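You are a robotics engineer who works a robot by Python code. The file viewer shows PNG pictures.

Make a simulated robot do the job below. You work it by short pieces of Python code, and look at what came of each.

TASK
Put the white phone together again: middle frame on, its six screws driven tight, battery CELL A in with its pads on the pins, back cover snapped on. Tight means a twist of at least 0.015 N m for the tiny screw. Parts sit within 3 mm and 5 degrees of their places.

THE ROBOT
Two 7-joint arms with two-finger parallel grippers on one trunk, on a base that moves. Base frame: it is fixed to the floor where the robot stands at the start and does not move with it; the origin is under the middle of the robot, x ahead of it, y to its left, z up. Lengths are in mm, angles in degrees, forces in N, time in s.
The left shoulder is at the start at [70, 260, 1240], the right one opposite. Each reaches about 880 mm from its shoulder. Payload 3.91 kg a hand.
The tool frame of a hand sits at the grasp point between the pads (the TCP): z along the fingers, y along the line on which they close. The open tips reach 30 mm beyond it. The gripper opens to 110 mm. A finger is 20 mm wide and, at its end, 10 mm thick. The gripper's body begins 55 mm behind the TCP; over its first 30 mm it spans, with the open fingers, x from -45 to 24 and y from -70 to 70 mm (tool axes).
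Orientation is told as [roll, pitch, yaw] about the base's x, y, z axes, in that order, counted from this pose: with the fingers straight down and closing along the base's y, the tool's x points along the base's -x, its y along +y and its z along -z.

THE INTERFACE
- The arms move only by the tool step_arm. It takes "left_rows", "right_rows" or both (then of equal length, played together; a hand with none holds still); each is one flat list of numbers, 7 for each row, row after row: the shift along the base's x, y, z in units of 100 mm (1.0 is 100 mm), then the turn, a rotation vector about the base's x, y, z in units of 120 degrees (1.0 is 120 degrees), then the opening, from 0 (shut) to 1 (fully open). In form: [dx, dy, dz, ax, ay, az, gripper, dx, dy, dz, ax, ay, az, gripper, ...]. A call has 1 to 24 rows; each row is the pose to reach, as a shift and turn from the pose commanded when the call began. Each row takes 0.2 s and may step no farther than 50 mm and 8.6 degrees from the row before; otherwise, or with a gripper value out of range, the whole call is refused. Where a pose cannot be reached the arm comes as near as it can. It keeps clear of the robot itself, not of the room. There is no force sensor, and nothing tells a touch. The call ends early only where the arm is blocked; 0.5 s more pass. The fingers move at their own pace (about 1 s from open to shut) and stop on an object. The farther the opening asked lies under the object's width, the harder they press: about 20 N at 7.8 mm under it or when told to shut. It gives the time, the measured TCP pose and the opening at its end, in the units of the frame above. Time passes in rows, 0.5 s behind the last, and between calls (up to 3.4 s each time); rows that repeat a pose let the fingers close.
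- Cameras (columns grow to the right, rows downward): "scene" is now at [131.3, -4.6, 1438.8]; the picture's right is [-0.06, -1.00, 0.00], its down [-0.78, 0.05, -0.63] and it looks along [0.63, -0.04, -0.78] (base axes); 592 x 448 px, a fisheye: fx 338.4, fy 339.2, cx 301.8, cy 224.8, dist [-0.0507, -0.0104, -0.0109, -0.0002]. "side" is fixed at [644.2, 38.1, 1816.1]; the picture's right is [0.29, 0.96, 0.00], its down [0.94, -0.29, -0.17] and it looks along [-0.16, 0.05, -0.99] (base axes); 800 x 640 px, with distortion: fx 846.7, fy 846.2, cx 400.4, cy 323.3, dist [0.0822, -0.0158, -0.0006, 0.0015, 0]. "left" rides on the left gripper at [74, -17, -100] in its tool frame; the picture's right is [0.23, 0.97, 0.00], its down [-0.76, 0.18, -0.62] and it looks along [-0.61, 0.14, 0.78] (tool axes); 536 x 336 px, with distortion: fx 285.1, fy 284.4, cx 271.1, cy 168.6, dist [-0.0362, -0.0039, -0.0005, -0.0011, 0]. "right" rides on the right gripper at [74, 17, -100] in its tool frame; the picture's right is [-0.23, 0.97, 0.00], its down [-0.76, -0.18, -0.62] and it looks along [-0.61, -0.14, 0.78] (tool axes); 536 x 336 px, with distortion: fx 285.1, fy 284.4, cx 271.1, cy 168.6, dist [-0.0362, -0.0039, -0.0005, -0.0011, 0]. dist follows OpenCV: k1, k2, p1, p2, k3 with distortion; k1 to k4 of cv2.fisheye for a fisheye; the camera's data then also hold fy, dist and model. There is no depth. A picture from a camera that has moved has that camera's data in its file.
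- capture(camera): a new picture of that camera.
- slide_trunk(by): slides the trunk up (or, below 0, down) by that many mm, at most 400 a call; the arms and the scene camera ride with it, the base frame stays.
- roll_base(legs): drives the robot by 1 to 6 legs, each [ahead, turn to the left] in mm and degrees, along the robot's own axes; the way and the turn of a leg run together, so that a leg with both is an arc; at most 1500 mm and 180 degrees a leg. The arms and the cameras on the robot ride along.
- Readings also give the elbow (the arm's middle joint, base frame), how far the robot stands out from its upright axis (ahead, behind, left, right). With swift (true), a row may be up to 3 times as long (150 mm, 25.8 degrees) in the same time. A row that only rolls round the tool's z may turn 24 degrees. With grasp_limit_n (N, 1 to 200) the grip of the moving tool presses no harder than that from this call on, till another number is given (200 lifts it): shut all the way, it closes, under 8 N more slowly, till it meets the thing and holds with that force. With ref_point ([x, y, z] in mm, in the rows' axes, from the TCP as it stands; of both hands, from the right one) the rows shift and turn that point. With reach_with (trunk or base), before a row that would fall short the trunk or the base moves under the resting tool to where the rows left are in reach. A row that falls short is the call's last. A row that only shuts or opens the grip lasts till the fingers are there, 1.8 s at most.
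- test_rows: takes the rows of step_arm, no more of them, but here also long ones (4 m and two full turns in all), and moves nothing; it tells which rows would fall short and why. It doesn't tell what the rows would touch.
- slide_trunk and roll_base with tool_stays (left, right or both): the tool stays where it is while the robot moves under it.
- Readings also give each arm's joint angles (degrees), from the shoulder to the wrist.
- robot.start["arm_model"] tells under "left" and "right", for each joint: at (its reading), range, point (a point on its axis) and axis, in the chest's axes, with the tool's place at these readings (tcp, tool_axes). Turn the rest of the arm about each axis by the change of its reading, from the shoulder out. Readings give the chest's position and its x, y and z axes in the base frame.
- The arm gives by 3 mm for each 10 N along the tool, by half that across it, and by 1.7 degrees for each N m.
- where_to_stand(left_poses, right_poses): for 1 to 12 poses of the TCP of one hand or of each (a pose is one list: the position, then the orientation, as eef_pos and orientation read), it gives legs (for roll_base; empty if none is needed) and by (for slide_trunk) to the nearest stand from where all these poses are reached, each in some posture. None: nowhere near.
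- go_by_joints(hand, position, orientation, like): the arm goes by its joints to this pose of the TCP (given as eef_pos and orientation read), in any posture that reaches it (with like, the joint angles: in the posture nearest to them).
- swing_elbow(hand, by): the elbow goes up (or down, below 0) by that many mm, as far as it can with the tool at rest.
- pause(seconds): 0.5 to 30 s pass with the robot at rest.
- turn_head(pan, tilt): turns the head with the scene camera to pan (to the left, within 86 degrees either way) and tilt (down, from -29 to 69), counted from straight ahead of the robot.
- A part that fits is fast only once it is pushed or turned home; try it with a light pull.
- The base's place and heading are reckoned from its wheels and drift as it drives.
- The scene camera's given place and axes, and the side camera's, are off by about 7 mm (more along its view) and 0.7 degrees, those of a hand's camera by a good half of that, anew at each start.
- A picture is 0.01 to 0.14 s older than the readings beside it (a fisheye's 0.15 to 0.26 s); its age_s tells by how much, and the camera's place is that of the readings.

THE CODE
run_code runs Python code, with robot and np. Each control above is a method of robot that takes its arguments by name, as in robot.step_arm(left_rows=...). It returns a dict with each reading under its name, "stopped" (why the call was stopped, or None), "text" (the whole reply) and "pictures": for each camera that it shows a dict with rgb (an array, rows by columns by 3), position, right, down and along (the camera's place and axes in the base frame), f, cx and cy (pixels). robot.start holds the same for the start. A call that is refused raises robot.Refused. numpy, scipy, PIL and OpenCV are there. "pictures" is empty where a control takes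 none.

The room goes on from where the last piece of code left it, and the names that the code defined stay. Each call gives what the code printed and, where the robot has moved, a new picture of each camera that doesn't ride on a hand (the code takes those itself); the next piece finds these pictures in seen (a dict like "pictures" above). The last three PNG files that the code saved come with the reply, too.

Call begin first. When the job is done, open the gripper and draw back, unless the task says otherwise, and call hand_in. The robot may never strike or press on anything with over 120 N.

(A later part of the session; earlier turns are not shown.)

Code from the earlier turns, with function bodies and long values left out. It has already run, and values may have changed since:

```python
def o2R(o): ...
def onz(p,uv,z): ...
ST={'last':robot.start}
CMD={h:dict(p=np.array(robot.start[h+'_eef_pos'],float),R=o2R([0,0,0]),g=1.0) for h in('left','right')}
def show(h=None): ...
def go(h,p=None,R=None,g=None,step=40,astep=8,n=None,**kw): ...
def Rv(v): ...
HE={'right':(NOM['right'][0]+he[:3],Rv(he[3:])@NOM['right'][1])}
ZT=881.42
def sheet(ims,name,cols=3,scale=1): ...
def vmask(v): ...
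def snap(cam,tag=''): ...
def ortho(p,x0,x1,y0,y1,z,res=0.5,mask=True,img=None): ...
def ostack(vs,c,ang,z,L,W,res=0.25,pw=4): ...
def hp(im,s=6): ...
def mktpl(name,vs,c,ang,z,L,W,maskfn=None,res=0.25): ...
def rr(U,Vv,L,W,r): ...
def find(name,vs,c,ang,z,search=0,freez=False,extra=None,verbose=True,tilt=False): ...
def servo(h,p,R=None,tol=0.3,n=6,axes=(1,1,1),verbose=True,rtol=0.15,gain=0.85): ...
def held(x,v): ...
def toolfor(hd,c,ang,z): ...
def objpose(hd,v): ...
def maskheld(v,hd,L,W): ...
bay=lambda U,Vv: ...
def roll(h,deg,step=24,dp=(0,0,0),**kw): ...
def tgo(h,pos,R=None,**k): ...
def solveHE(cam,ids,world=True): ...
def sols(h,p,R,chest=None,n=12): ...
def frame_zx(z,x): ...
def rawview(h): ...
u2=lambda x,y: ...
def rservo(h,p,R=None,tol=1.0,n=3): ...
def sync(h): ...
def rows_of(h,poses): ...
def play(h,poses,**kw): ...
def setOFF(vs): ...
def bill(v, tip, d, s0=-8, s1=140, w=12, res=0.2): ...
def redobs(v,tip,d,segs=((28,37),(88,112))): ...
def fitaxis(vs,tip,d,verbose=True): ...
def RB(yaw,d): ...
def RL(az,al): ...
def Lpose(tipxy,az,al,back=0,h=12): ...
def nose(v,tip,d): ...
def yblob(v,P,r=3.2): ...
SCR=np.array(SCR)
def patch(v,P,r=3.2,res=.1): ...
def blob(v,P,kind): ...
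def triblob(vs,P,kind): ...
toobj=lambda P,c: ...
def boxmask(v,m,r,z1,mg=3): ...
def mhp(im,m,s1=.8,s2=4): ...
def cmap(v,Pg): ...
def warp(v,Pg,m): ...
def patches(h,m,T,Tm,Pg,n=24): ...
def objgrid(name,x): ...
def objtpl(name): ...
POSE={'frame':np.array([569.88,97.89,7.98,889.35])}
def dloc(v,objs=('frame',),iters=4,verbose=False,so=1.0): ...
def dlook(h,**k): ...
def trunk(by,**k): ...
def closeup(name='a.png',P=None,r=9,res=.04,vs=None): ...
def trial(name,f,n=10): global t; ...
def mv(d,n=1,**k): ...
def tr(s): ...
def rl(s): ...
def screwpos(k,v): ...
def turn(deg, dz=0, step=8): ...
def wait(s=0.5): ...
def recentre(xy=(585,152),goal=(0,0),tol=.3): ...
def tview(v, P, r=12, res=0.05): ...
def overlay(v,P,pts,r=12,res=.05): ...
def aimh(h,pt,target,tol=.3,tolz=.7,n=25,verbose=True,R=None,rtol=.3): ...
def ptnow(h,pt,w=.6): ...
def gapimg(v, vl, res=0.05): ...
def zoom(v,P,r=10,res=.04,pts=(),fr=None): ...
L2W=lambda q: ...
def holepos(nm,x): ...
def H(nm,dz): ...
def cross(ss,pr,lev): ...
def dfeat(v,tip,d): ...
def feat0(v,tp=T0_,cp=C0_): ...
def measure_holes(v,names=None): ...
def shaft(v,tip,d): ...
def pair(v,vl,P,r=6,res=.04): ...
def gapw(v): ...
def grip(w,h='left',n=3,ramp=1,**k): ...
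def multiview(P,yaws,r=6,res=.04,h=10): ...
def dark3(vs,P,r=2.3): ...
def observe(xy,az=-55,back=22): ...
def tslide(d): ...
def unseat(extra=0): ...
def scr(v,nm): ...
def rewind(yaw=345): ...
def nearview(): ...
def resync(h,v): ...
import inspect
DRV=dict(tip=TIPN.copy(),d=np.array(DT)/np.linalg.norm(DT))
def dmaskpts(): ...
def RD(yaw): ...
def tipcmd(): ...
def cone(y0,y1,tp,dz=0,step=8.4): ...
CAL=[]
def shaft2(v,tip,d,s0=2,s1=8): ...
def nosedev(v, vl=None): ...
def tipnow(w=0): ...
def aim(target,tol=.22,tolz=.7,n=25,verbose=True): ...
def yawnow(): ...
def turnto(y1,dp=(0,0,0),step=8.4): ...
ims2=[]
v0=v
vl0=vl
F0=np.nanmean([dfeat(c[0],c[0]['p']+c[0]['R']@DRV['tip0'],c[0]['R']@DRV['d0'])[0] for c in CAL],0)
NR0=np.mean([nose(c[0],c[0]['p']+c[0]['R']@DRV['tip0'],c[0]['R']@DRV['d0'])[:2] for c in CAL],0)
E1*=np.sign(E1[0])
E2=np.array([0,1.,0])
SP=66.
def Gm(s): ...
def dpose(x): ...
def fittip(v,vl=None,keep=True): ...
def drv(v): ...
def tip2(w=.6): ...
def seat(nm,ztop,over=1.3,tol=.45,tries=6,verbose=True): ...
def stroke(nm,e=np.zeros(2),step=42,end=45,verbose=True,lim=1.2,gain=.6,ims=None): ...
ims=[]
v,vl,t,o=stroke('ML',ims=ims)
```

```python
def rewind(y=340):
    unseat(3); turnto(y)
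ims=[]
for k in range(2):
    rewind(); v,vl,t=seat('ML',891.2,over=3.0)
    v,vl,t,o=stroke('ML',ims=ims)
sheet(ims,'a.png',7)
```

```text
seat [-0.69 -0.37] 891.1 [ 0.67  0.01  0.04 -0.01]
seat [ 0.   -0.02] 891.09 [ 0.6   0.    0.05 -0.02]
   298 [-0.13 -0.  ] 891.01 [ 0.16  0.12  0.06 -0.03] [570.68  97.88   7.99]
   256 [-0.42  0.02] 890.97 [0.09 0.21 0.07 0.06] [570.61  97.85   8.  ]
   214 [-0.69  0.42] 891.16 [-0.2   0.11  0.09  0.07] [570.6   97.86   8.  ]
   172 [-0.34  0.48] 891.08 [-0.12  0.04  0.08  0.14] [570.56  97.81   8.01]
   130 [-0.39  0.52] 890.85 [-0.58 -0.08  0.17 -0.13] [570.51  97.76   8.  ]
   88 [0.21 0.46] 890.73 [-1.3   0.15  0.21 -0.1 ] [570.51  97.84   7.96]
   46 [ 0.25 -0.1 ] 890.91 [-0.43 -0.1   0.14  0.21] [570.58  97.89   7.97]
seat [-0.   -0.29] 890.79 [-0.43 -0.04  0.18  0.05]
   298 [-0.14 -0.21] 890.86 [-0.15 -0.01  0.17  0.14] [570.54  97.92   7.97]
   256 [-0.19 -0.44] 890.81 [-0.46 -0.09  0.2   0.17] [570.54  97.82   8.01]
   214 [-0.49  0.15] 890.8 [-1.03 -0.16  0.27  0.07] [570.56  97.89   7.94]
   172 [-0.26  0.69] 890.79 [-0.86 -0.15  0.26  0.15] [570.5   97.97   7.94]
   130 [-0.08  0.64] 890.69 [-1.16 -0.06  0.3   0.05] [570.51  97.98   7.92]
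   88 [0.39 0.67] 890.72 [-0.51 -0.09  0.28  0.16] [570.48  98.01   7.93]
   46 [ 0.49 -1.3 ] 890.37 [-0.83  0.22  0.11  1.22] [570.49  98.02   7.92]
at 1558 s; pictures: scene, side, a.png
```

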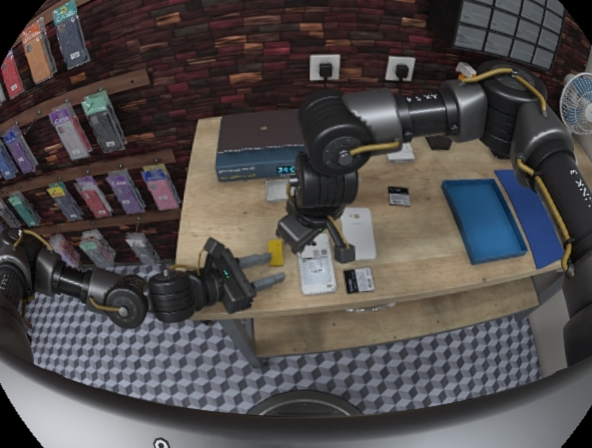

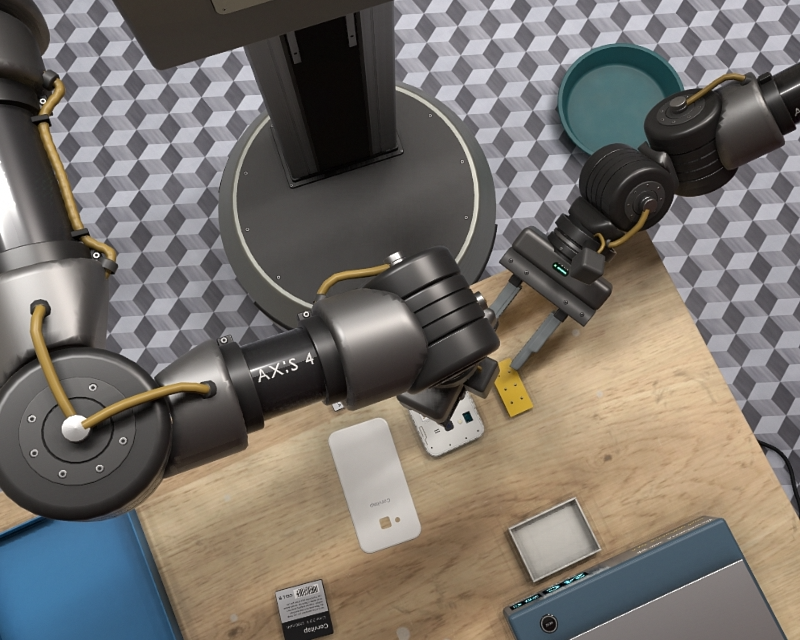

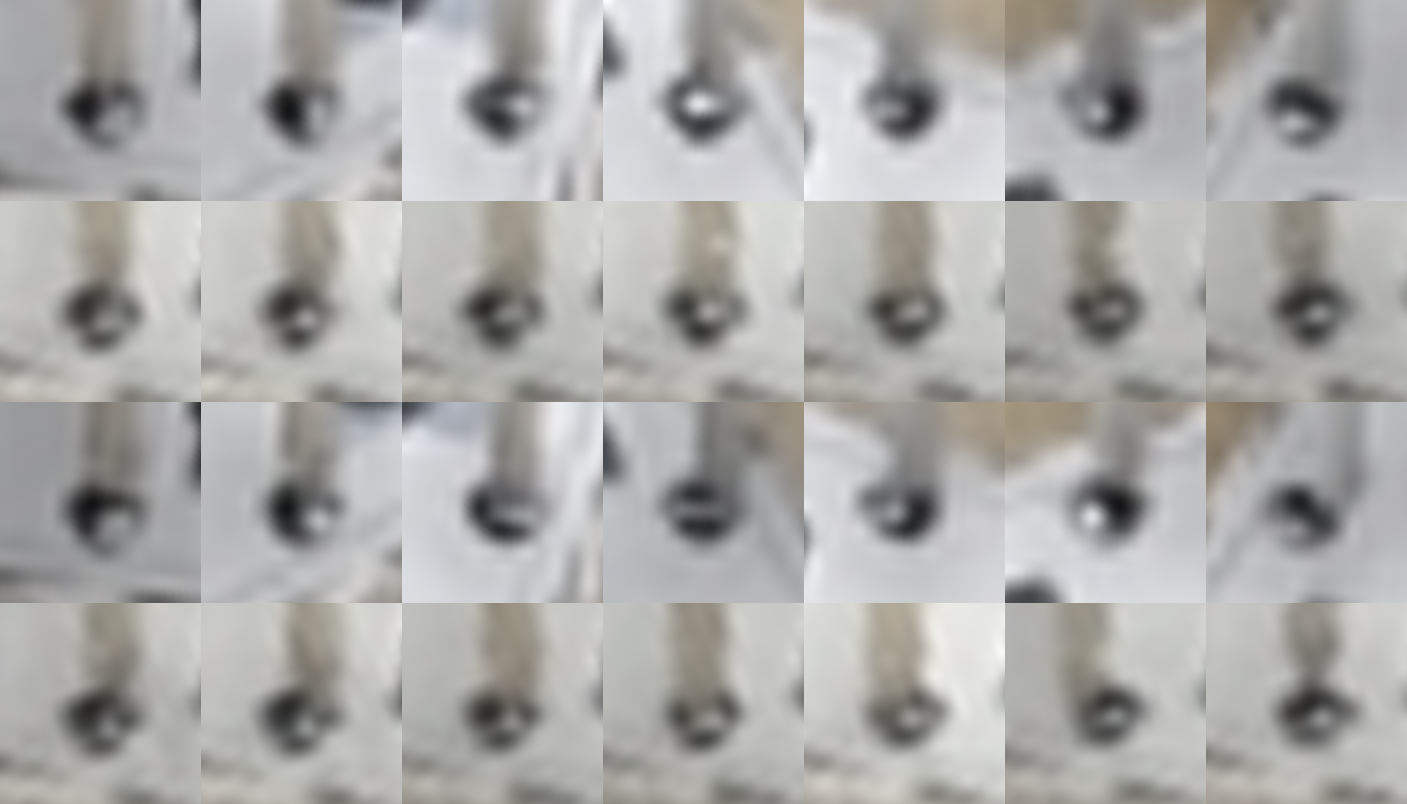

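```python
print(v['dres'],v['cnt'],vl['cnt'],v['sd'][:3])
unseat(3)
for i in range(2):
    v,vl,t=tip2();print(t,DRV['x'],v['dres'])
turnto(340)
for i in range(2):
    v,vl,t=tip2();print(t,DRV['x'],v['dres'])
ims=[]
for c_ in (v,vl):
    im,ss,ts,n=bill(c_,*drv(v),-8,90,10,.125); im=im.copy(); im[::10,len(ts)//2]=(0,0,255); im[np.argmin(np.abs(ss)),::4]=(0,0,255); ims.append(im)
    print(shaft2(c_,*drv(v)))
sheet(ims,'b.png',6)
v,vl,t=seat('ML',890.7,over=3.0)
show()
```

```text
[ 2.26  1.61 -1.59  0.74  1.79  1.77] [188, 26] [156, 38] [0.03 0.04 0.04]
[580.6  127.9  896.35] [-1.08  0.34  0.16  1.32] [ 1.08 -0.65 -0.47  0.07  1.42  1.51]
[580.59 127.91 896.35] [-1.1   0.36  0.21  1.35] [ 0.76 -0.64 -0.09  0.09  1.12  1.18]
[580.51 126.97 895.64] [-1.07  0.33  0.26  1.25] [ 0.01 -0.61 -0.63 -0.02  1.13  1.15]
[580.44 127.   895.63] [-1.05  0.31  0.28  1.27] [ 0.07 -0.29 -0.77  0.19  1.17  1.02]
(np.float64(-0.07256697883076324), np.float64(-1.2046052631542612), array([-0.5 , -0.87, -0.  ]), np.float64(33.09345833333333))
(np.float64(-0.18330784326145344), np.float64(-0.39675925923178307), array([-0.89, -0.45, -0.02]), np.float64(45.18131481481478))
seat [-0.71  0.48] 890.35 [-1.33  0.21  0.29  1.39]
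seat [0.02 0.25] 890.32 [-1.45  0.06  0.33  1.43]
left t 1597.3 pos [533.8, 195.9, 911.7] ori [-0.6, 65.2, 124.5] w 40.2 cmd [533.   196.39 909.43] [ -0.  65. 125.] J [55.9, 43.3, -116.8, 119.3, 25.1, -24.0, -130.4]
right t 1597.3 pos [565.7, 132.8, 971.1] ori [-0.1, -11.4, -19.9] w 11.3 cmd [568.43 135.45 968.66] [  0. -11. -20.] J [102.8, -12.0, -121.5, 99.8, -62.1, -1.5, -138.0]
at 1597 s; pictures: scene, side, b.png
```

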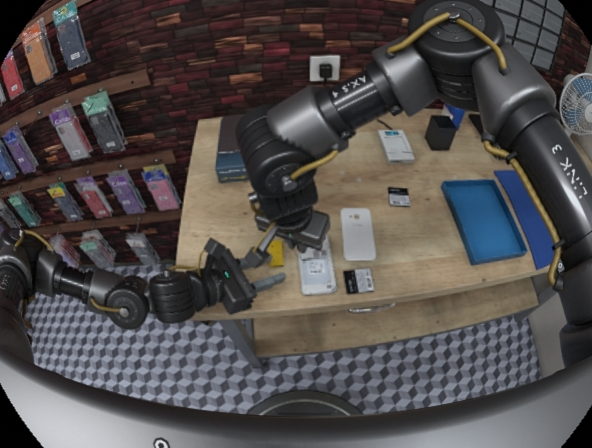

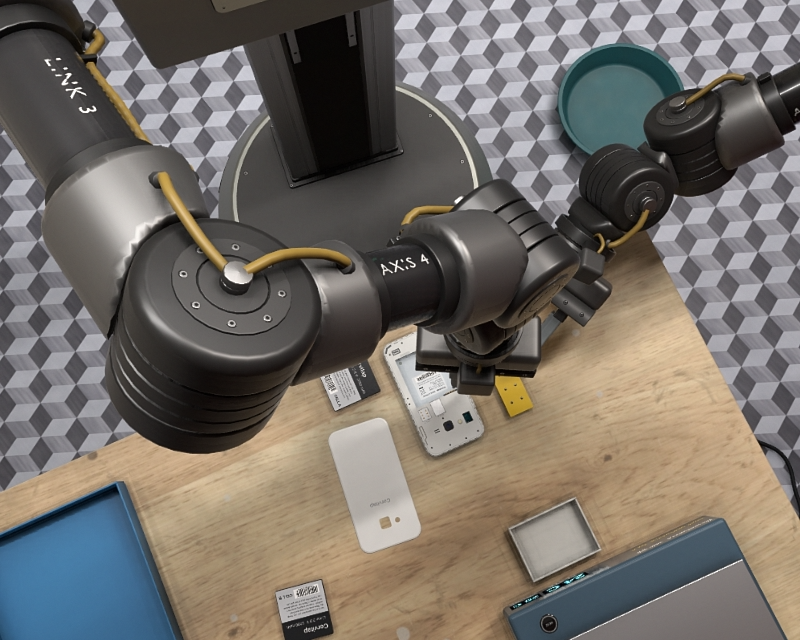

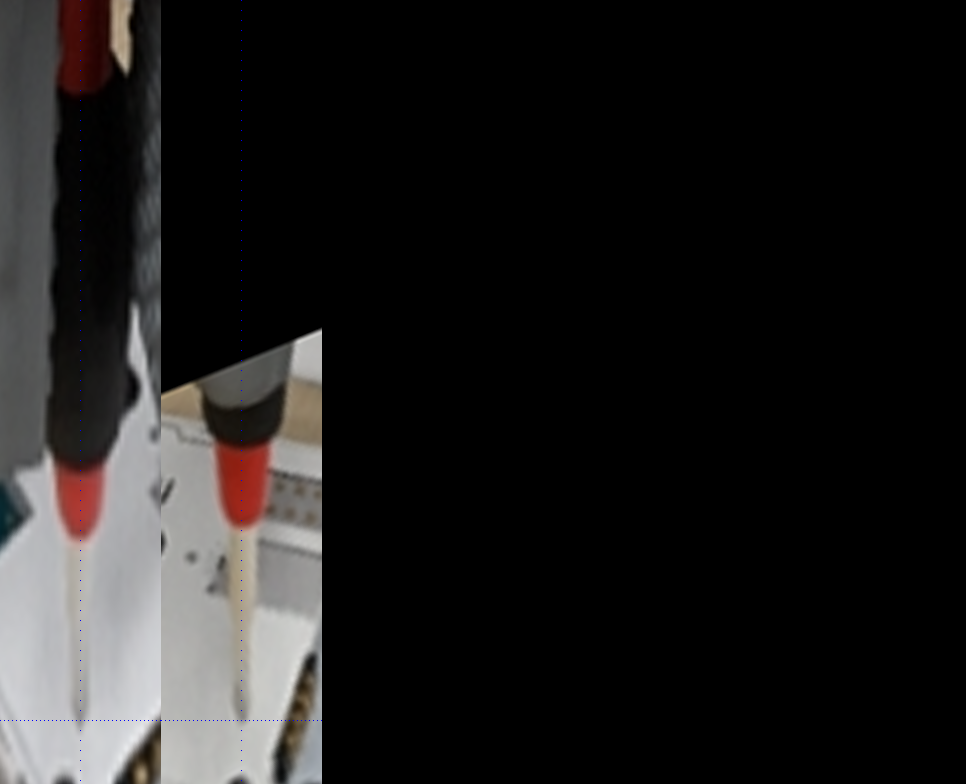

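```python
src=inspect.getsource(fittip).replace("sg+=[.08,.2]","sg+=[.08,.12]").replace("pw=np.array([1/.8,1/.15,1/.06,1/.12])","pw=np.array([1/.8,1/.15,1/.12,1/.15] if vl else [1/.8,1/.15,1/.03,1/.08])")
FITTIP_SRC=src;exec(src)
for a,b in CAL: print(fittip(a,b,False),end='')
print()
def stroke(nm,e=np.zeros(2),step=42,end=45,verbose=True,lim=1.2,gain=.6,ims=None,sink=0.25):
    out=[]
    while yawnow()-end>5:
        da=min(step,yawnow()-end)
        turnto(yawnow()-da,np.r_[-gain*e,-sink*da/360]); v,vl,t=tip2(.5); e=(t-scr(v,nm))[:2]; out.append((yawnow(),*e,t[2]));r=ST['last']
        if verbose: print('  ',round(yawnow()),e,t[2].round(2),DRV['x'],vl['obj']['frame'][:3],r['right_width'],r['chest position'][2],'press',(v['p']-CMD['right']['p'])[2].round(1))
        POSE['frame']=(v['obj']['frame']+vl['obj']['frame'])/2
        if ims is not None: ims.append(np.vstack(pair(v,vl,scr(v,nm)+[0,0,1],4,.04)))
        if np.hypot(*e)>lim: break
    return v,vl,t,np.array(out)
tslide(.8)
for i in range(2): v,vl,t=tip2();print(t,DRV['x'],v['dres'],(v['p']-CMD['right']['p']))
ims=[];v,vl,t,o=stroke('ML',step=25,ims=ims); sheet(ims,'a.png',6)
```

```text
[0.1  0.23 0.55 0.57][0.3  0.17 0.62 0.65][ 0.19 -0.04  0.54  0.55][-0.02 -0.09  0.44  0.41][ 0.04 -0.05  0.31  0.34][0.06 0.01 0.27 0.27][0.12 0.1  0.33 0.31][0.08 0.19 0.41 0.33]
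[579.97 129.9  890.43] [-1.47  0.04  0.45  1.54] [-0.34 -0.32 -0.92 -0.07  1.07  1.89] [ 0.05 -1.2   2.12]
[579.89 129.97 890.53] [-1.37  0.07  0.51  1.64] [-0.34 -0.13 -0.69 -0.27  0.44  1.59] [ 0.05 -1.21  2.11]
   315 [-0.16 -0.03] 890.51 [-1.31  0.21  0.45  1.69] [570.53  98.04   7.91] 11.3 1299.5 press 2.1
   290 [-0.09  0.03] 890.58 [-1.19  0.21  0.44  1.74] [570.53  98.03   7.87] 11.3 1299.5 press 2.2
   265 [-0.52  0.71] 890.55 [-1.31  0.31  0.52  1.8 ] [570.51  98.02   7.88] 11.3 1305.0 press 2.1
   240 [-0.58  0.77] 890.68 [-0.51  0.64  0.39  2.38] [570.51  98.03   7.88] 11.3 1304.2 press 1.7
   215 [0.01 0.66] 890.81 [-0.54  0.59  0.37  2.36] [570.54  97.99   7.85] 11.2 1303.2 press 1.9
   190 [0.3  0.75] 890.78 [0.28 0.3  0.18 2.79] [570.51  97.97   7.85] 11.2 1297.8 press 1.4
   165 [0.57 0.95] 890.75 [0.01 0.06 0.18 2.87] [570.5   97.94   7.87] 11.2 1292.5 press 1.3
   140 [0.41 0.31] 890.58 [-0.76  0.09  0.35  2.81] [570.52  97.95   7.83] 11.2 1292.0 press 1.3
   115 [ 0.32 -0.05] 890.59 [-0.19  0.18  0.29  2.96] [570.48  97.96   7.85] 11.2 1292.0 press 1.0
   90 [1.55 0.06] 890.76 [1.2  0.07 0.01 3.38] [570.5   97.96   7.81] 11.2 1298.2 press 0.8
at 1614 s; pictures: scene, side, a.png
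```

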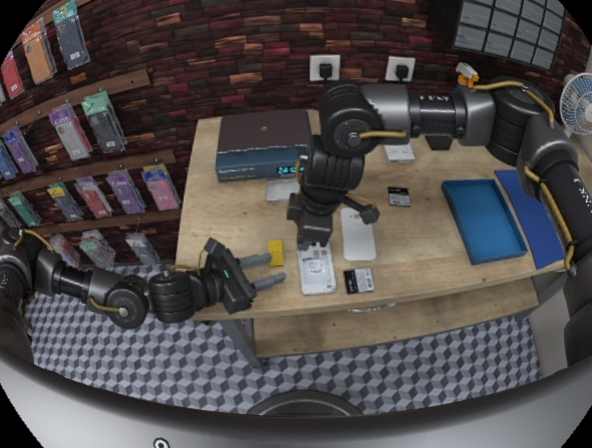

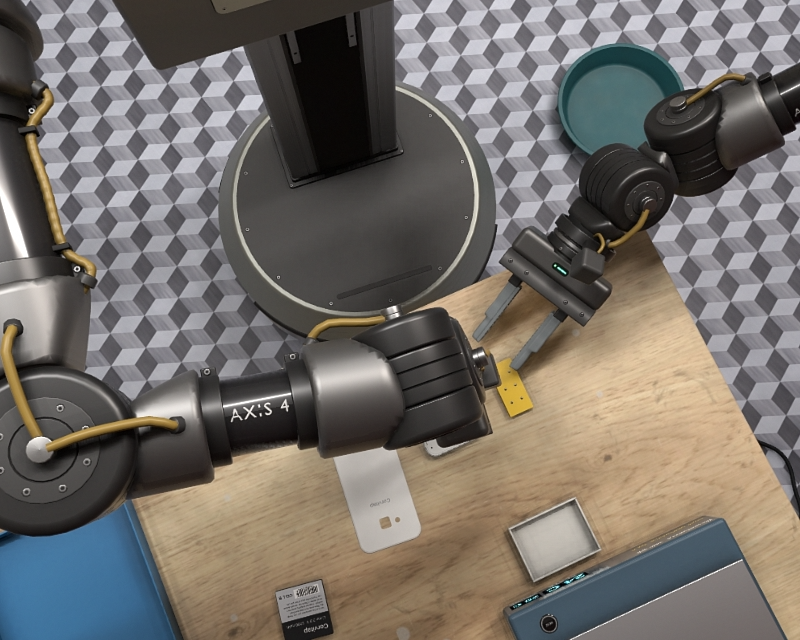

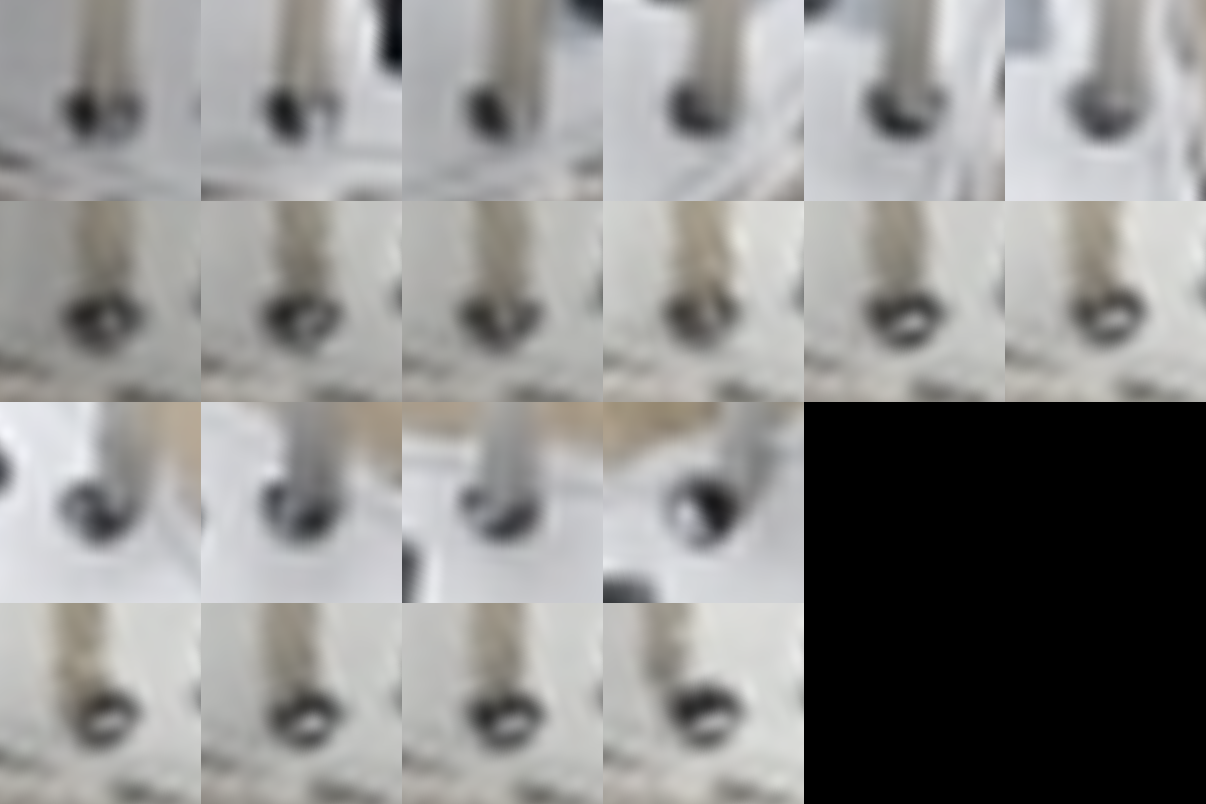

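```python
unseat(3)
for i in range(3): v,vl,t=tip2()
print(t,DRV['x'],v['dres'])
turnto(215)
for i in range(2): v,vl,t=tip2()
print(t,DRV['x'],v['dres'])
def probe(P,zexp,over=.9):
    v,t=aim(lambda v:np.r_[(P(v) if callable(P) else P)[:2],zexp+1.2],tol=.3,tolz=.6,verbose=False)
    tslide(zexp-over-t[2]); v,vl,t=tip2(); v,vl,t=tip2(); e=(t-(P(v) if callable(P) else P))[:2]
    print('probe',e,t[2].round(2),DRV['x'],'press',(v['p']-CMD['right']['p'])[2].round(1)); unseat(); return v,vl,t
a=probe(lambda v:scr(v,'ML'),890.6)
go('right',CMD['right']['p']+[0,0,2])
b=probe(lambda v:scr(v,'ML')+[5,-1,0],889.6)
go('right',CMD['right']['p']+[0,0,3])
c=probe(lambda v:scr(v,'ML'),890.6)
sheet(sum([pair(x[0],x[1],scr(x[0],'ML')+[0,0,1],7,.04) for x in (a,b)],[]),'a.png',4)
```

```text
[581.16 128.21 895.57] [ 1.18  0.06 -0.01  3.36] [ 1.49 -0.23  0.51 -1.22  0.82 -0.3 ]
[579.39 129.16 896.57] [ 1.3  -0.14  0.01  3.37] [ 1.78 -0.15 -0.53 -0.05 -1.54 -1.87]
probe [0.39 0.31] 890.87 [ 1.22 -0.14  0.1   3.36] press 2.0
probe [-0.19  0.3 ] 890.29 [ 1.26 -0.12  0.15  3.45] press 1.9
probe [0.03 0.36] 890.95 [ 1.28 -0.12  0.06  3.42] press 1.3
at 1654 s; pictures: scene, side, a.png
```

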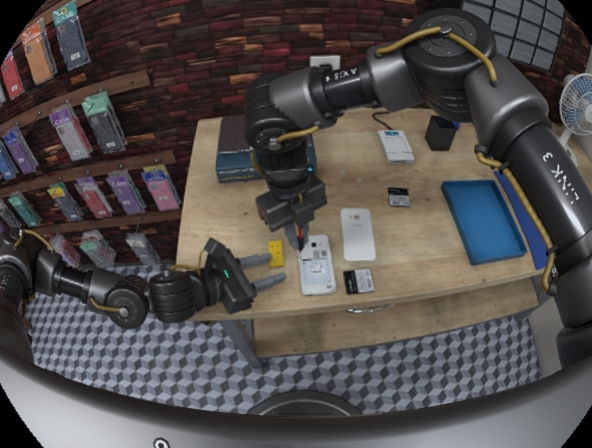

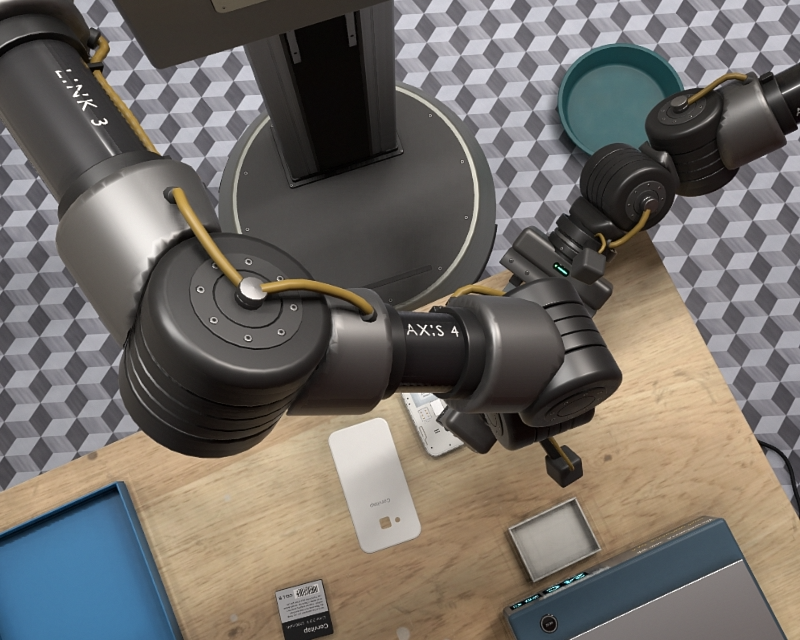

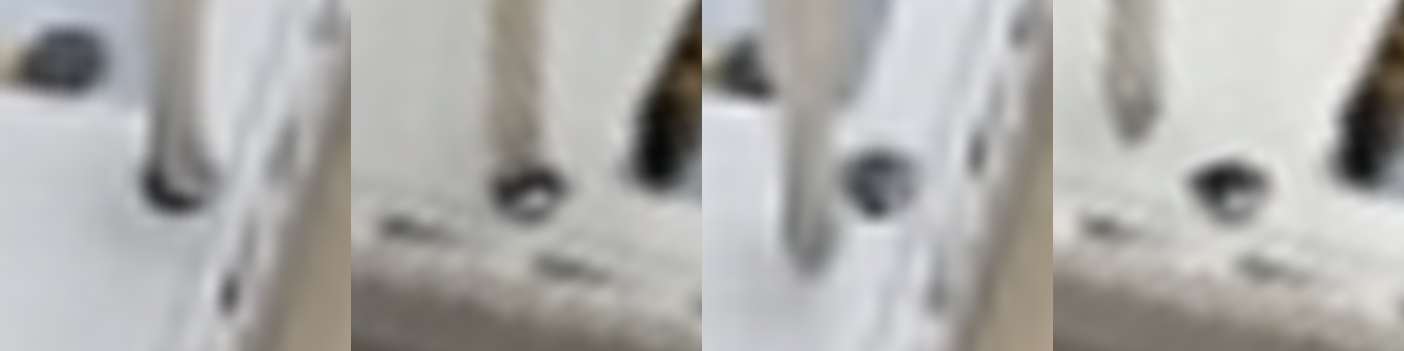

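```python
ZO=.92
go('right',CMD['right']['p']+[0,0,8])
P=SCR[4]
p,R=Lpose(P,-55,25,55,20); print(tgo('left',p,R))
print(tgo('right',np.r_[P[:2],900]-CMD['right']['R']@DRV['tip']))
turnto(270)
v,vl,t=tip2(); print(t,v['cnt'],vl['cnt'],v['sd'][:3])
for k in range(6):
    print(k,[onz(c_,o[0],888.35).round(2) if o else None for c_ in (v,vl) for o in [yblob(c_,SCR[k])]],SCR[k])
sheet(pair(v,vl,P,14,.05),'a.png',2)
```

```text
True
True
[576.13 184.17 899.79] [199, 11] [193, 26] [0.03 0.04 0.02]
0 [array([605.4 , 189.03, 888.35]), array([605.48, 189.  , 888.35])] [605.36 189.16 888.35]
1 [array([607.07, 177.21, 888.35]), array([607.21, 177.15, 888.35])] [607.07 177.32 888.35]
2 [array([589.6 , 186.77, 888.35]), array([589.78, 186.68, 888.35])] [589.58 186.89 888.33]
3 [array([591.32, 174.91, 888.35]), array([591.42, 174.85, 888.35])] [591.3  175.03 888.35]
4 [array([573.82, 184.44, 888.35]), array([573.87, 184.38, 888.35])] [573.8  184.62 888.34]
5 [None, None] [575.52 172.77 888.34]
at 1659 s; pictures: scene, side, a.png
```

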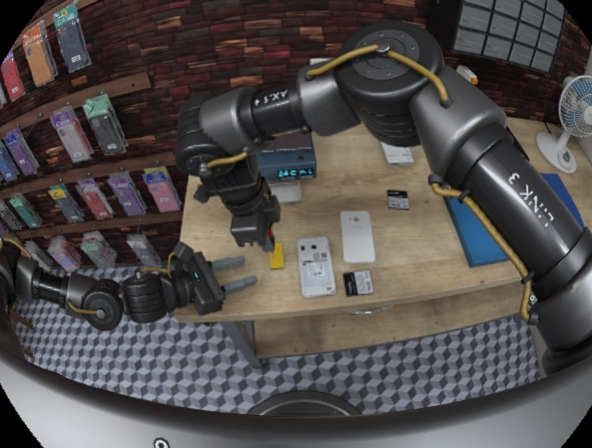

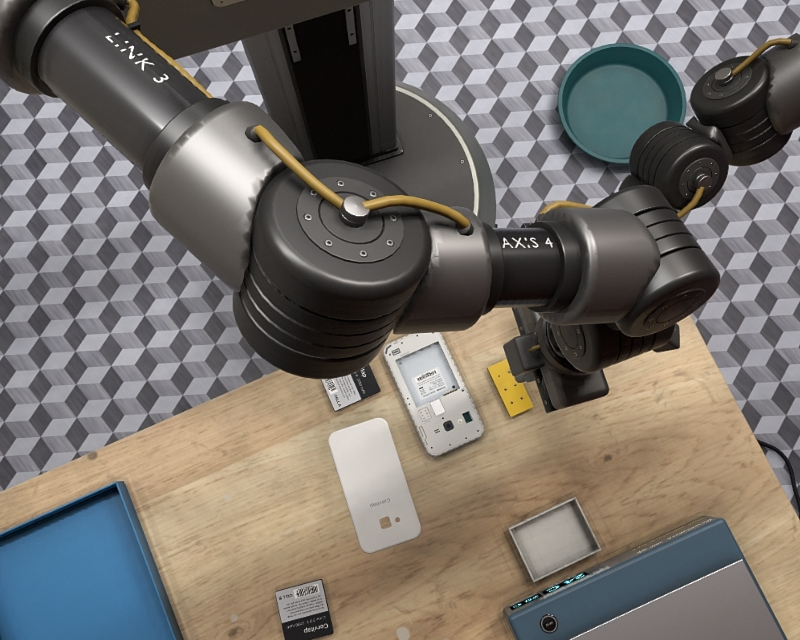

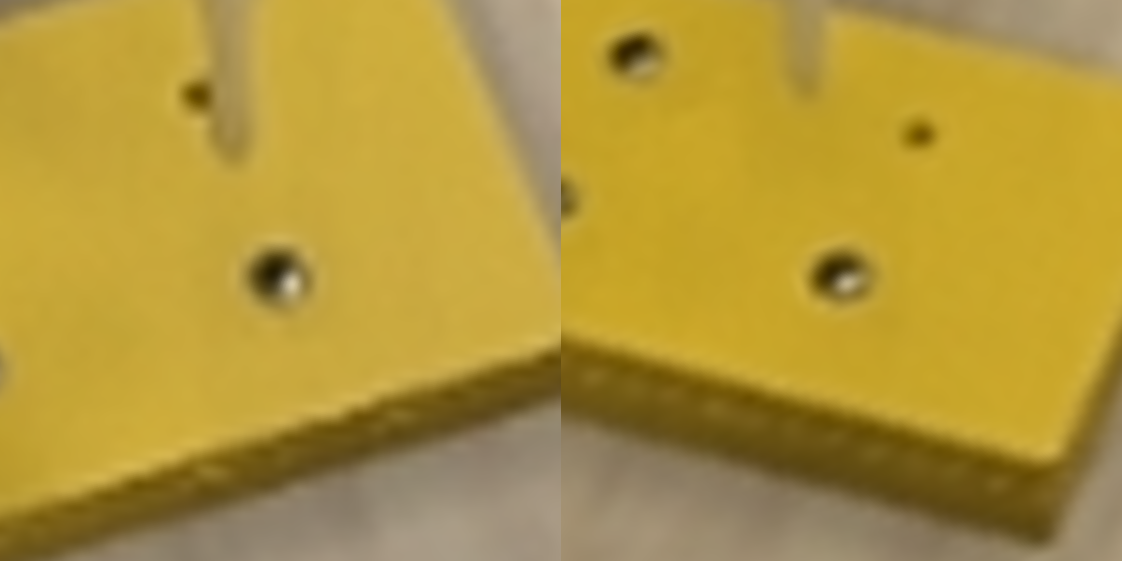

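```python
def seatP(P,ztop,over=1.5,tol=.45,tries=6,verbose=True):
    for k in range(tries):
        v,t=aim(np.r_[P[:2],ztop+1.2],tol=.25,tolz=.6,verbose=False)
        tslide(ztop-over-t[2]); v,vl,t=tip2(); e=(t-P)[:2]
        if verbose: print('seat',e,round(t[2],2),DRV['x'])
        if np.hypot(*e)<tol: break
        unseat()
    return v,vl,t
P=SCR[4]+[.03,-.15,0]
v,vl,t=seatP(P,889.9,2.0); ims=[np.vstack(pair(v,vl,P+[0,0,1],4,.04))]; e=(t-P)[:2]
for k in range(6):
    turnto(yawnow()-17,np.r_[-.5*e,0]); v,vl,t=tip2(); e=(t-P)[:2]; print(yawnow(),e,t[2].round(2),DRV['x']); ims.append(np.vstack(pair(v,vl,P+[0,0,1],4,.04)))
    if np.hypot(*e)>1.1: break
sheet(ims,'a.png',7)
unseat(); v,vl,t=tip2(); ims=pair(v,vl,P+[0,0,3],8,.04)
go('right',CMD['right']['p']+[0,0,6],step=2); v,vl,t=tip2(); ims+=pair(v,vl,P+[0,0,3],8,.04)
sheet(ims,'b.png',4)
```

```text
seat [ 0.02 -0.03] 889.45 [1.17 0.22 0.14 3.42]
253 [0.21 0.29] 889.5 [1.21 0.32 0.18 3.48]
236 [-0.31  0.76] 889.57 [1.51 0.2  0.11 3.86]
219 [-1.07 -0.17] 889.65 [1.59 0.09 0.16 3.92]
202 [-0.12  0.61] 889.64 [1.53 0.16 0.18 3.96]
185 [3.39 0.46] 890.47 [ 4.17  0.15 -0.8   5.52]
at 1678 s; pictures: scene, side, a.png, b.png
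```

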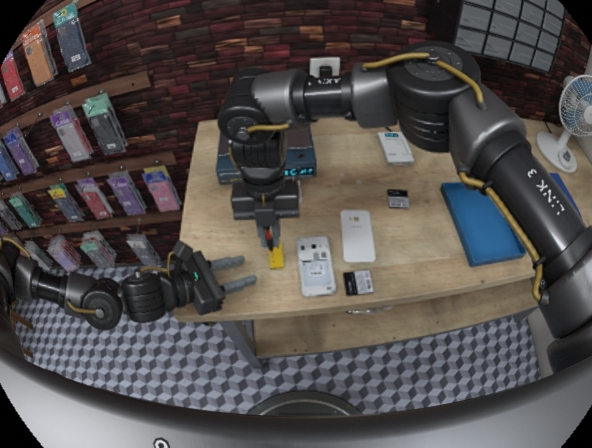

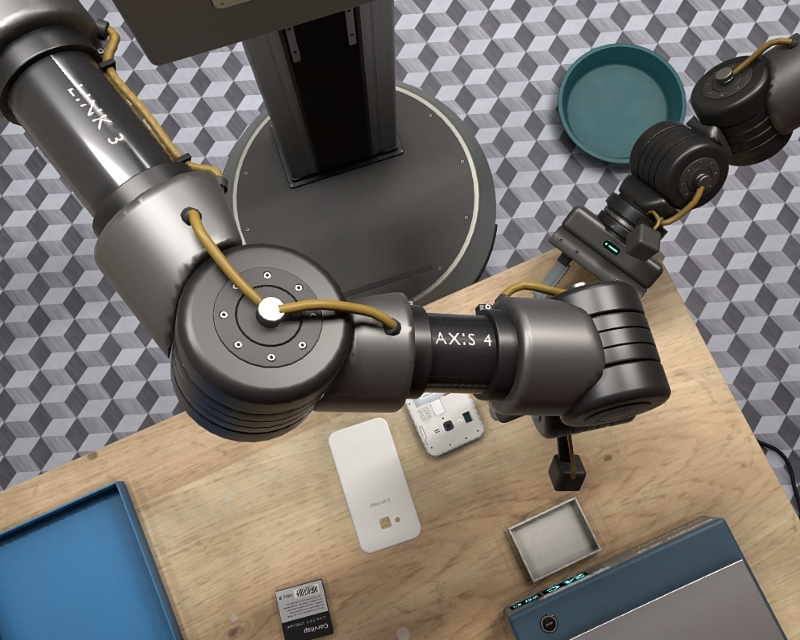

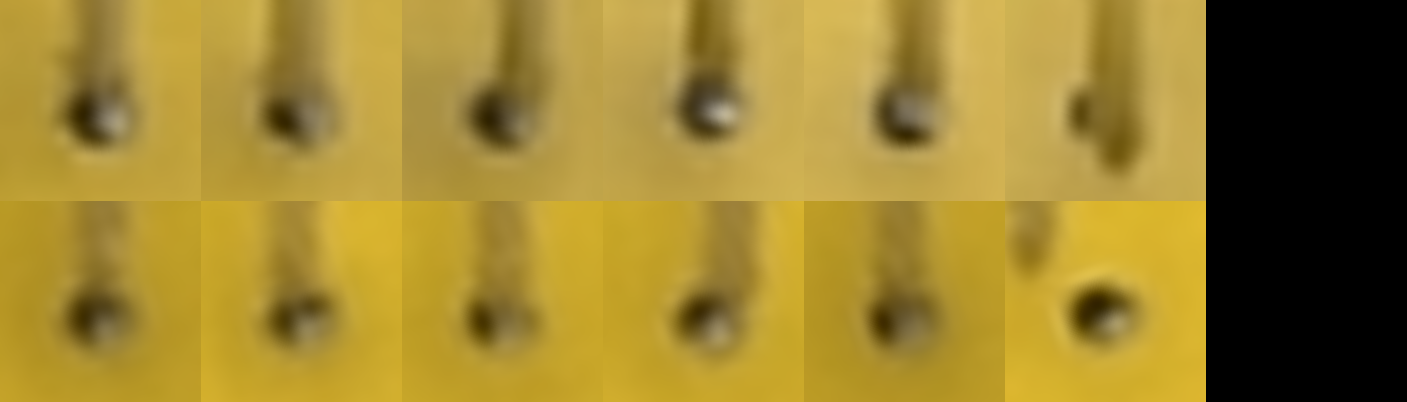

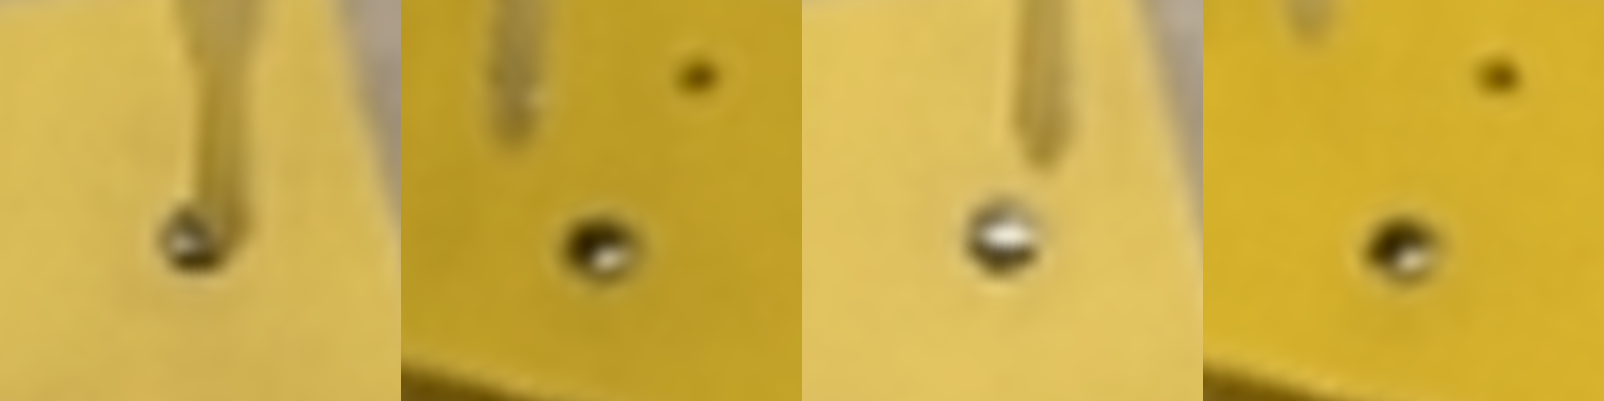

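```python
print(tgo('right',CMD['right']['p']+[0,0,6]))
tgt=np.r_[holepos('ML',POSE['frame'])[:2],903]
for i in range(3): v,vl,t=tip2()
print(DRV['x'],v['dres'],DRV['tip'],v['dT'],DRV['d'])
p,R=Lpose(tgt,-55,25,55,20)
print(tgo('right',tgt-CMD['right']['R']@DRV['tip'])); print(tgo('left',p,R))
turnto(340); t0=ST['last']['time']
for k in range(35):
    turnto(yawnow()-8.4); r=ST['last']; m=np.array(r['right_eef_pos'])+o2R(r['right_orientation'])@DRV['tip']
    print(round(yawnow()),round(r['time']-t0,1),r['chest position'][2],r['right_joint angles'],r['right_elbow'],(m-tipcmd()).round(1)); t0=r['time']
```

```text
True
[ 4.23  0.14 -0.9   5.55] [ 3.45 -0.46 -1.96 -0.85 -3.2  -2.63] [ 9.04 -0.01 76.94] [-0.27 -0.   -0.96] [-0.19  0.   -0.98]
True
True
332 0.5 1306.3 [102.7, -12.2, -121.7, 97.0, -63.0, 1.0, -132.2] [547.4, -39.5, 1372.5] [ 1.1 -2.   1.3]
323 0.6 1306.3 [101.9, -12.8, -120.9, 94.9, -65.1, 2.6, -125.1] [546.9, -36.7, 1364.4] [ 1.8 -0.2  0.3]
315 0.6 1306.3 [101.1, -13.1, -120.0, 93.1, -67.0, 4.0, -118.1] [546.9, -32.5, 1363.1] [ 1.3 -0.8  0.1]
306 0.7 1306.3 [100.2, -13.4, -119.2, 91.0, -68.8, 5.5, -111.6] [545.0, -33.8, 1356.5] [ 0.6 -0.5 -0.1]
298 0.7 1306.3 [99.4, -13.6, -118.2, 88.9, -70.7, 7.1, -104.8] [544.7, -28.0, 1352.6] [ 0.5 -0.8  0.4]
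290 0.5 1306.3 [98.5, -13.6, -117.3, 86.7, -72.3, 8.5, -98.4] [548.5, -26.9, 1347.9] [-0.2 -0.4 -0.2]
281 0.7 1303.7 [99.0, -14.0, -117.7, 85.1, -72.2, 11.1, -91.6] [542.8, -28.7, 1345.6] [ 1.4 -1.4 -0.1]
273 0.5 1303.8 [98.1, -13.6, -116.7, 83.5, -73.6, 12.1, -85.4] [547.9, -29.1, 1340.4] [ 1.2 -3.1 -1.6]
264 0.7 1299.9 [99.2, -14.0, -118.0, 82.5, -72.3, 15.3, -77.8] [544.9, -28.3, 1342.3] [ 1.8 -2.2  0.4]
256 0.7 1299.9 [98.2, -13.5, -116.7, 81.0, -73.6, 16.1, -71.4] [548.3, -27.7, 1337.2] [ 1.2 -2.2  0.3]
248 0.5 1301.6 [99.1, -13.6, -118.9, 80.6, -70.9, 19.0, -63.3] [546.2, -29.9, 1343.6] [ 1.  -1.8  0.5]
239 0.8 1301.6 [98.0, -12.7, -117.4, 79.2, -72.2, 19.4, -56.6] [548.8, -31.6, 1337.3] [ 1.9 -2.7  0.5]
231 0.6 1301.6 [97.0, -11.8, -115.9, 78.4, -73.2, 19.4, -50.0] [551.4, -39.2, 1334.1] [ 1.7 -2.3  0.2]
222 0.7 1301.8 [97.9, -11.4, -117.5, 78.6, -70.4, 21.7, -41.4] [552.6, -44.9, 1337.1] [ 0.2 -1.6  0.4]
214 0.5 1300.8 [96.8, -10.2, -115.6, 78.4, -71.3, 21.1, -34.3] [555.0, -53.1, 1330.5] [-0.3 -1.   0.3]
206 0.7 1300.8 [95.8, -8.4, -113.5, 78.8, -71.9, 20.2, -26.9] [556.3, -64.1, 1324.8] [-0.3 -1.3 -1.9]
197 0.7 1303.0 [95.4, -7.3, -113.4, 79.4, -70.6, 20.2, -18.5] [559.6, -70.7, 1324.7] [ 0.4 -2.  -0.5]
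189 0.7 1303.0 [94.5, -5.9, -111.4, 79.9, -71.2, 19.1, -11.2] [557.7, -76.7, 1323.1] [ 0.7 -1.2  0.4]
180 0.7 1303.0 [93.3, -4.2, -109.4, 80.9, -71.8, 17.4, -3.1] [565.5, -85.1, 1315.3] [-0.2 -1.6 -0.1]
172 0.7 1305.3 [94.4, -3.1, -111.5, 83.0, -67.6, 17.9, 6.8] [567.9, -93.5, 1321.5] [-1.3 -2.2 -0.3]
164 0.7 1305.7 [93.3, -1.4, -109.3, 84.2, -68.2, 15.9, 14.9] [567.5, -107.2, 1311.8] [ 0.2 -2.9 -1. ]
155 0.7 1304.3 [92.3, 0.0, -107.4, 85.5, -68.7, 13.8, 23.0] [571.4, -116.5, 1309.8] [ 0.5 -2.3 -0.7]
147 0.7 1304.3 [91.1, 1.9, -105.3, 87.4, -68.7, 11.4, 31.2] [568.7, -125.1, 1303.6] [-1.  -1.2  0.6]
138 0.7 1304.3 [90.1, 3.2, -103.5, 89.0, -69.1, 8.9, 39.7] [570.0, -136.4, 1297.3] [ 1.  -2.2  0.2]
130 0.7 1304.3 [89.0, 4.4, -101.9, 90.7, -69.6, 6.2, 48.6] [568.9, -142.0, 1292.6] [-0.5 -2.1 -1.3]
122 0.7 1304.3 [88.1, 5.4, -100.3, 92.4, -70.1, 3.7, 57.1] [571.6, -150.7, 1285.6] [ 0.9 -2.7  0.1]
113 0.6 1304.3 [87.3, 6.1, -98.9, 94.1, -70.7, 1.0, 66.4] [571.3, -153.6, 1281.9] [-1.  -1.4  0.7]
105 0.6 1304.3 [86.4, 6.7, -97.7, 95.5, -71.4, -1.6, 75.2] [567.6, -158.3, 1278.0] [-0.2 -1.6  0.6]
96 0.6 1304.7 [86.4, 6.9, -97.8, 96.9, -71.2, -3.7, 84.7] [571.5, -159.5, 1277.4] [0.1 0.4 0.2]
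88 0.5 1303.9 [86.8, 7.0, -98.4, 98.8, -70.7, -5.5, 94.6] [570.3, -160.8, 1278.1] [-0.1 -2.1 -0.7]
80 0.7 1303.9 [86.3, 6.8, -97.5, 99.6, -72.0, -7.8, 103.8] [570.1, -157.5, 1274.9] [0.8 0.4 1.3]
71 0.8 1304.1 [88.5, 6.0, -101.0, 101.0, -69.2, -8.2, 114.1] [572.8, -154.5, 1285.8] [ 0.3 -0.2  0.6]
63 0.6 1304.0 [88.0, 5.8, -100.3, 101.9, -70.9, -10.4, 123.8] [569.9, -153.3, 1283.9] [-0.8 -1.7  0.8]
54 0.8 1307.4 [89.2, 4.6, -103.0, 102.1, -69.4, -11.2, 133.7] [570.1, -146.0, 1293.6] [ 0.7 -1.7 -0.5]
46 0.7 1306.5 [89.7, 3.6, -103.2, 102.5, -70.5, -12.0, 143.4] [568.7, -137.7, 1298.8] [ 1.7 -0.7 -0.6]
at 1709 s; pictures: scene, side
```

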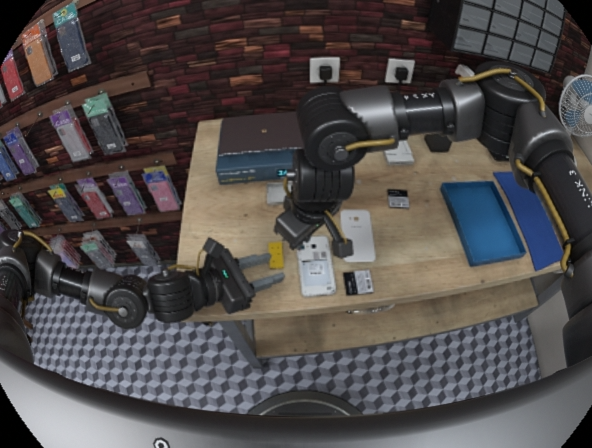

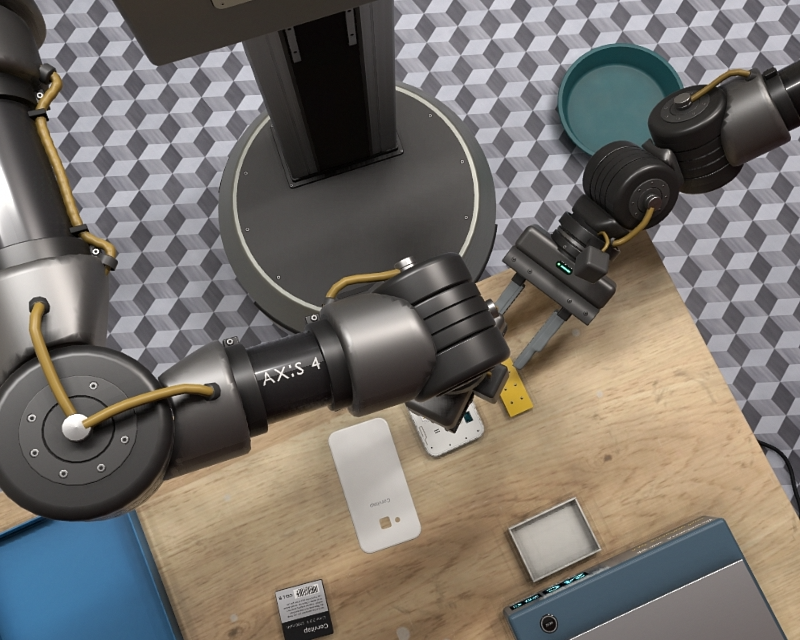

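```python
turnto(215)
v,vl,t=tip2(); DRV['d']=v['dT'].copy()
Q=np.array([540,160,ZT+ZO])
p,R=Lpose(Q,-55,25,55,20); print(tgo('left',p,R))
print(tgo('right',Q+[0,0,18]-RD(215)@DRV['tip'],RD(215)))
print(tgo('right',Q+[0,0,4]-RD(215)@DRV['tip'],RD(215)))
def bills(v,vl,name='b.png',s1=125,ret=False):
    ims=[]
    for c_ in (v,vl):
        im,ss,ts,n=bill(c_,*drv(v),-8,s1,10,.15); im=im.copy(); im[::10,len(ts)//2]=(0,0,255); im[np.argmin(np.abs(ss)),::4]=(0,0,255); ims.append(im)
    if ret: return ims
    sheet(ims,name,2)
v,t=aim(Q+[0,0,1.5],tol=1,tolz=.6)
v,vl,t=tip2(); print(t,DRV['x'],v['dT'],np.degrees(drv(v)[1][:2])); ims=bills(v,vl,ret=True)
tslide(Q[2]-2.5-t[2]); v,vl,t=tip2(); print(t,DRV['x'],v['dT'],ST['last']['right_width'])
# hand turns about the grip point while the driver stays upright
for k in range(3):
    c=CMD['right'];gp=c['p']+c['R']@(DRV['tip']+v['dT']*60);Rn=c['R']@Rv([0,2.4,0])
    go('right',gp-Rn@(DRV['tip']+v['dT']*60),Rn,n=4)
    for i in range(2): v,vl,t=tip2()
    print(t,DRV['x'],DRV['tip'],v['dT'],np.degrees(drv(v)[1][:2]),v['dres'],ST['last']['right_width']); ims+=bills(v,vl,ret=True)
sheet(ims,'b.png',8)
```

```text
True
True
True
aim 1 tip [540.26 160.55 883.95] err [-0.26 -0.55 -0.11]
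[540.44 160.8  883.9 ] [ 4.5   0.16 -0.68  5.39] [-0.27 -0.   -0.96] [ 0.21 -0.25]
[540.58 160.94 882.47] [ 4.59  0.16 -0.73  5.42] [-0.27 -0.   -0.96] 11.2
[540.56 161.01 882.13] [ 2.09  0.45 -0.1   5.18] [ 7.01  0.3  77.72] [-0.22 -0.   -0.97] [0.15 0.4 ] [ 2.76 -0.72 -1.05  0.47 -3.12 -2.04] 11.2
[540.6  161.14 882.05] [0.62 0.51 0.3  5.19] [ 5.56  0.36 77.99] [-0.2  -0.   -0.98] [-0.33  0.09] [ 1.88 -0.59 -0.49  0.43 -2.32 -1.16] 11.2
[540.95 160.87 881.83] [-1.63  0.17  0.91  5.15] [ 3.37  0.02 78.46] [-0.15 -0.   -0.99] [ 0.04 -0.48] [ 0.6  -0.56  0.39  0.72 -1.42  0.36] 11.2
at 1728 s; pictures: scene, side, b.png
```

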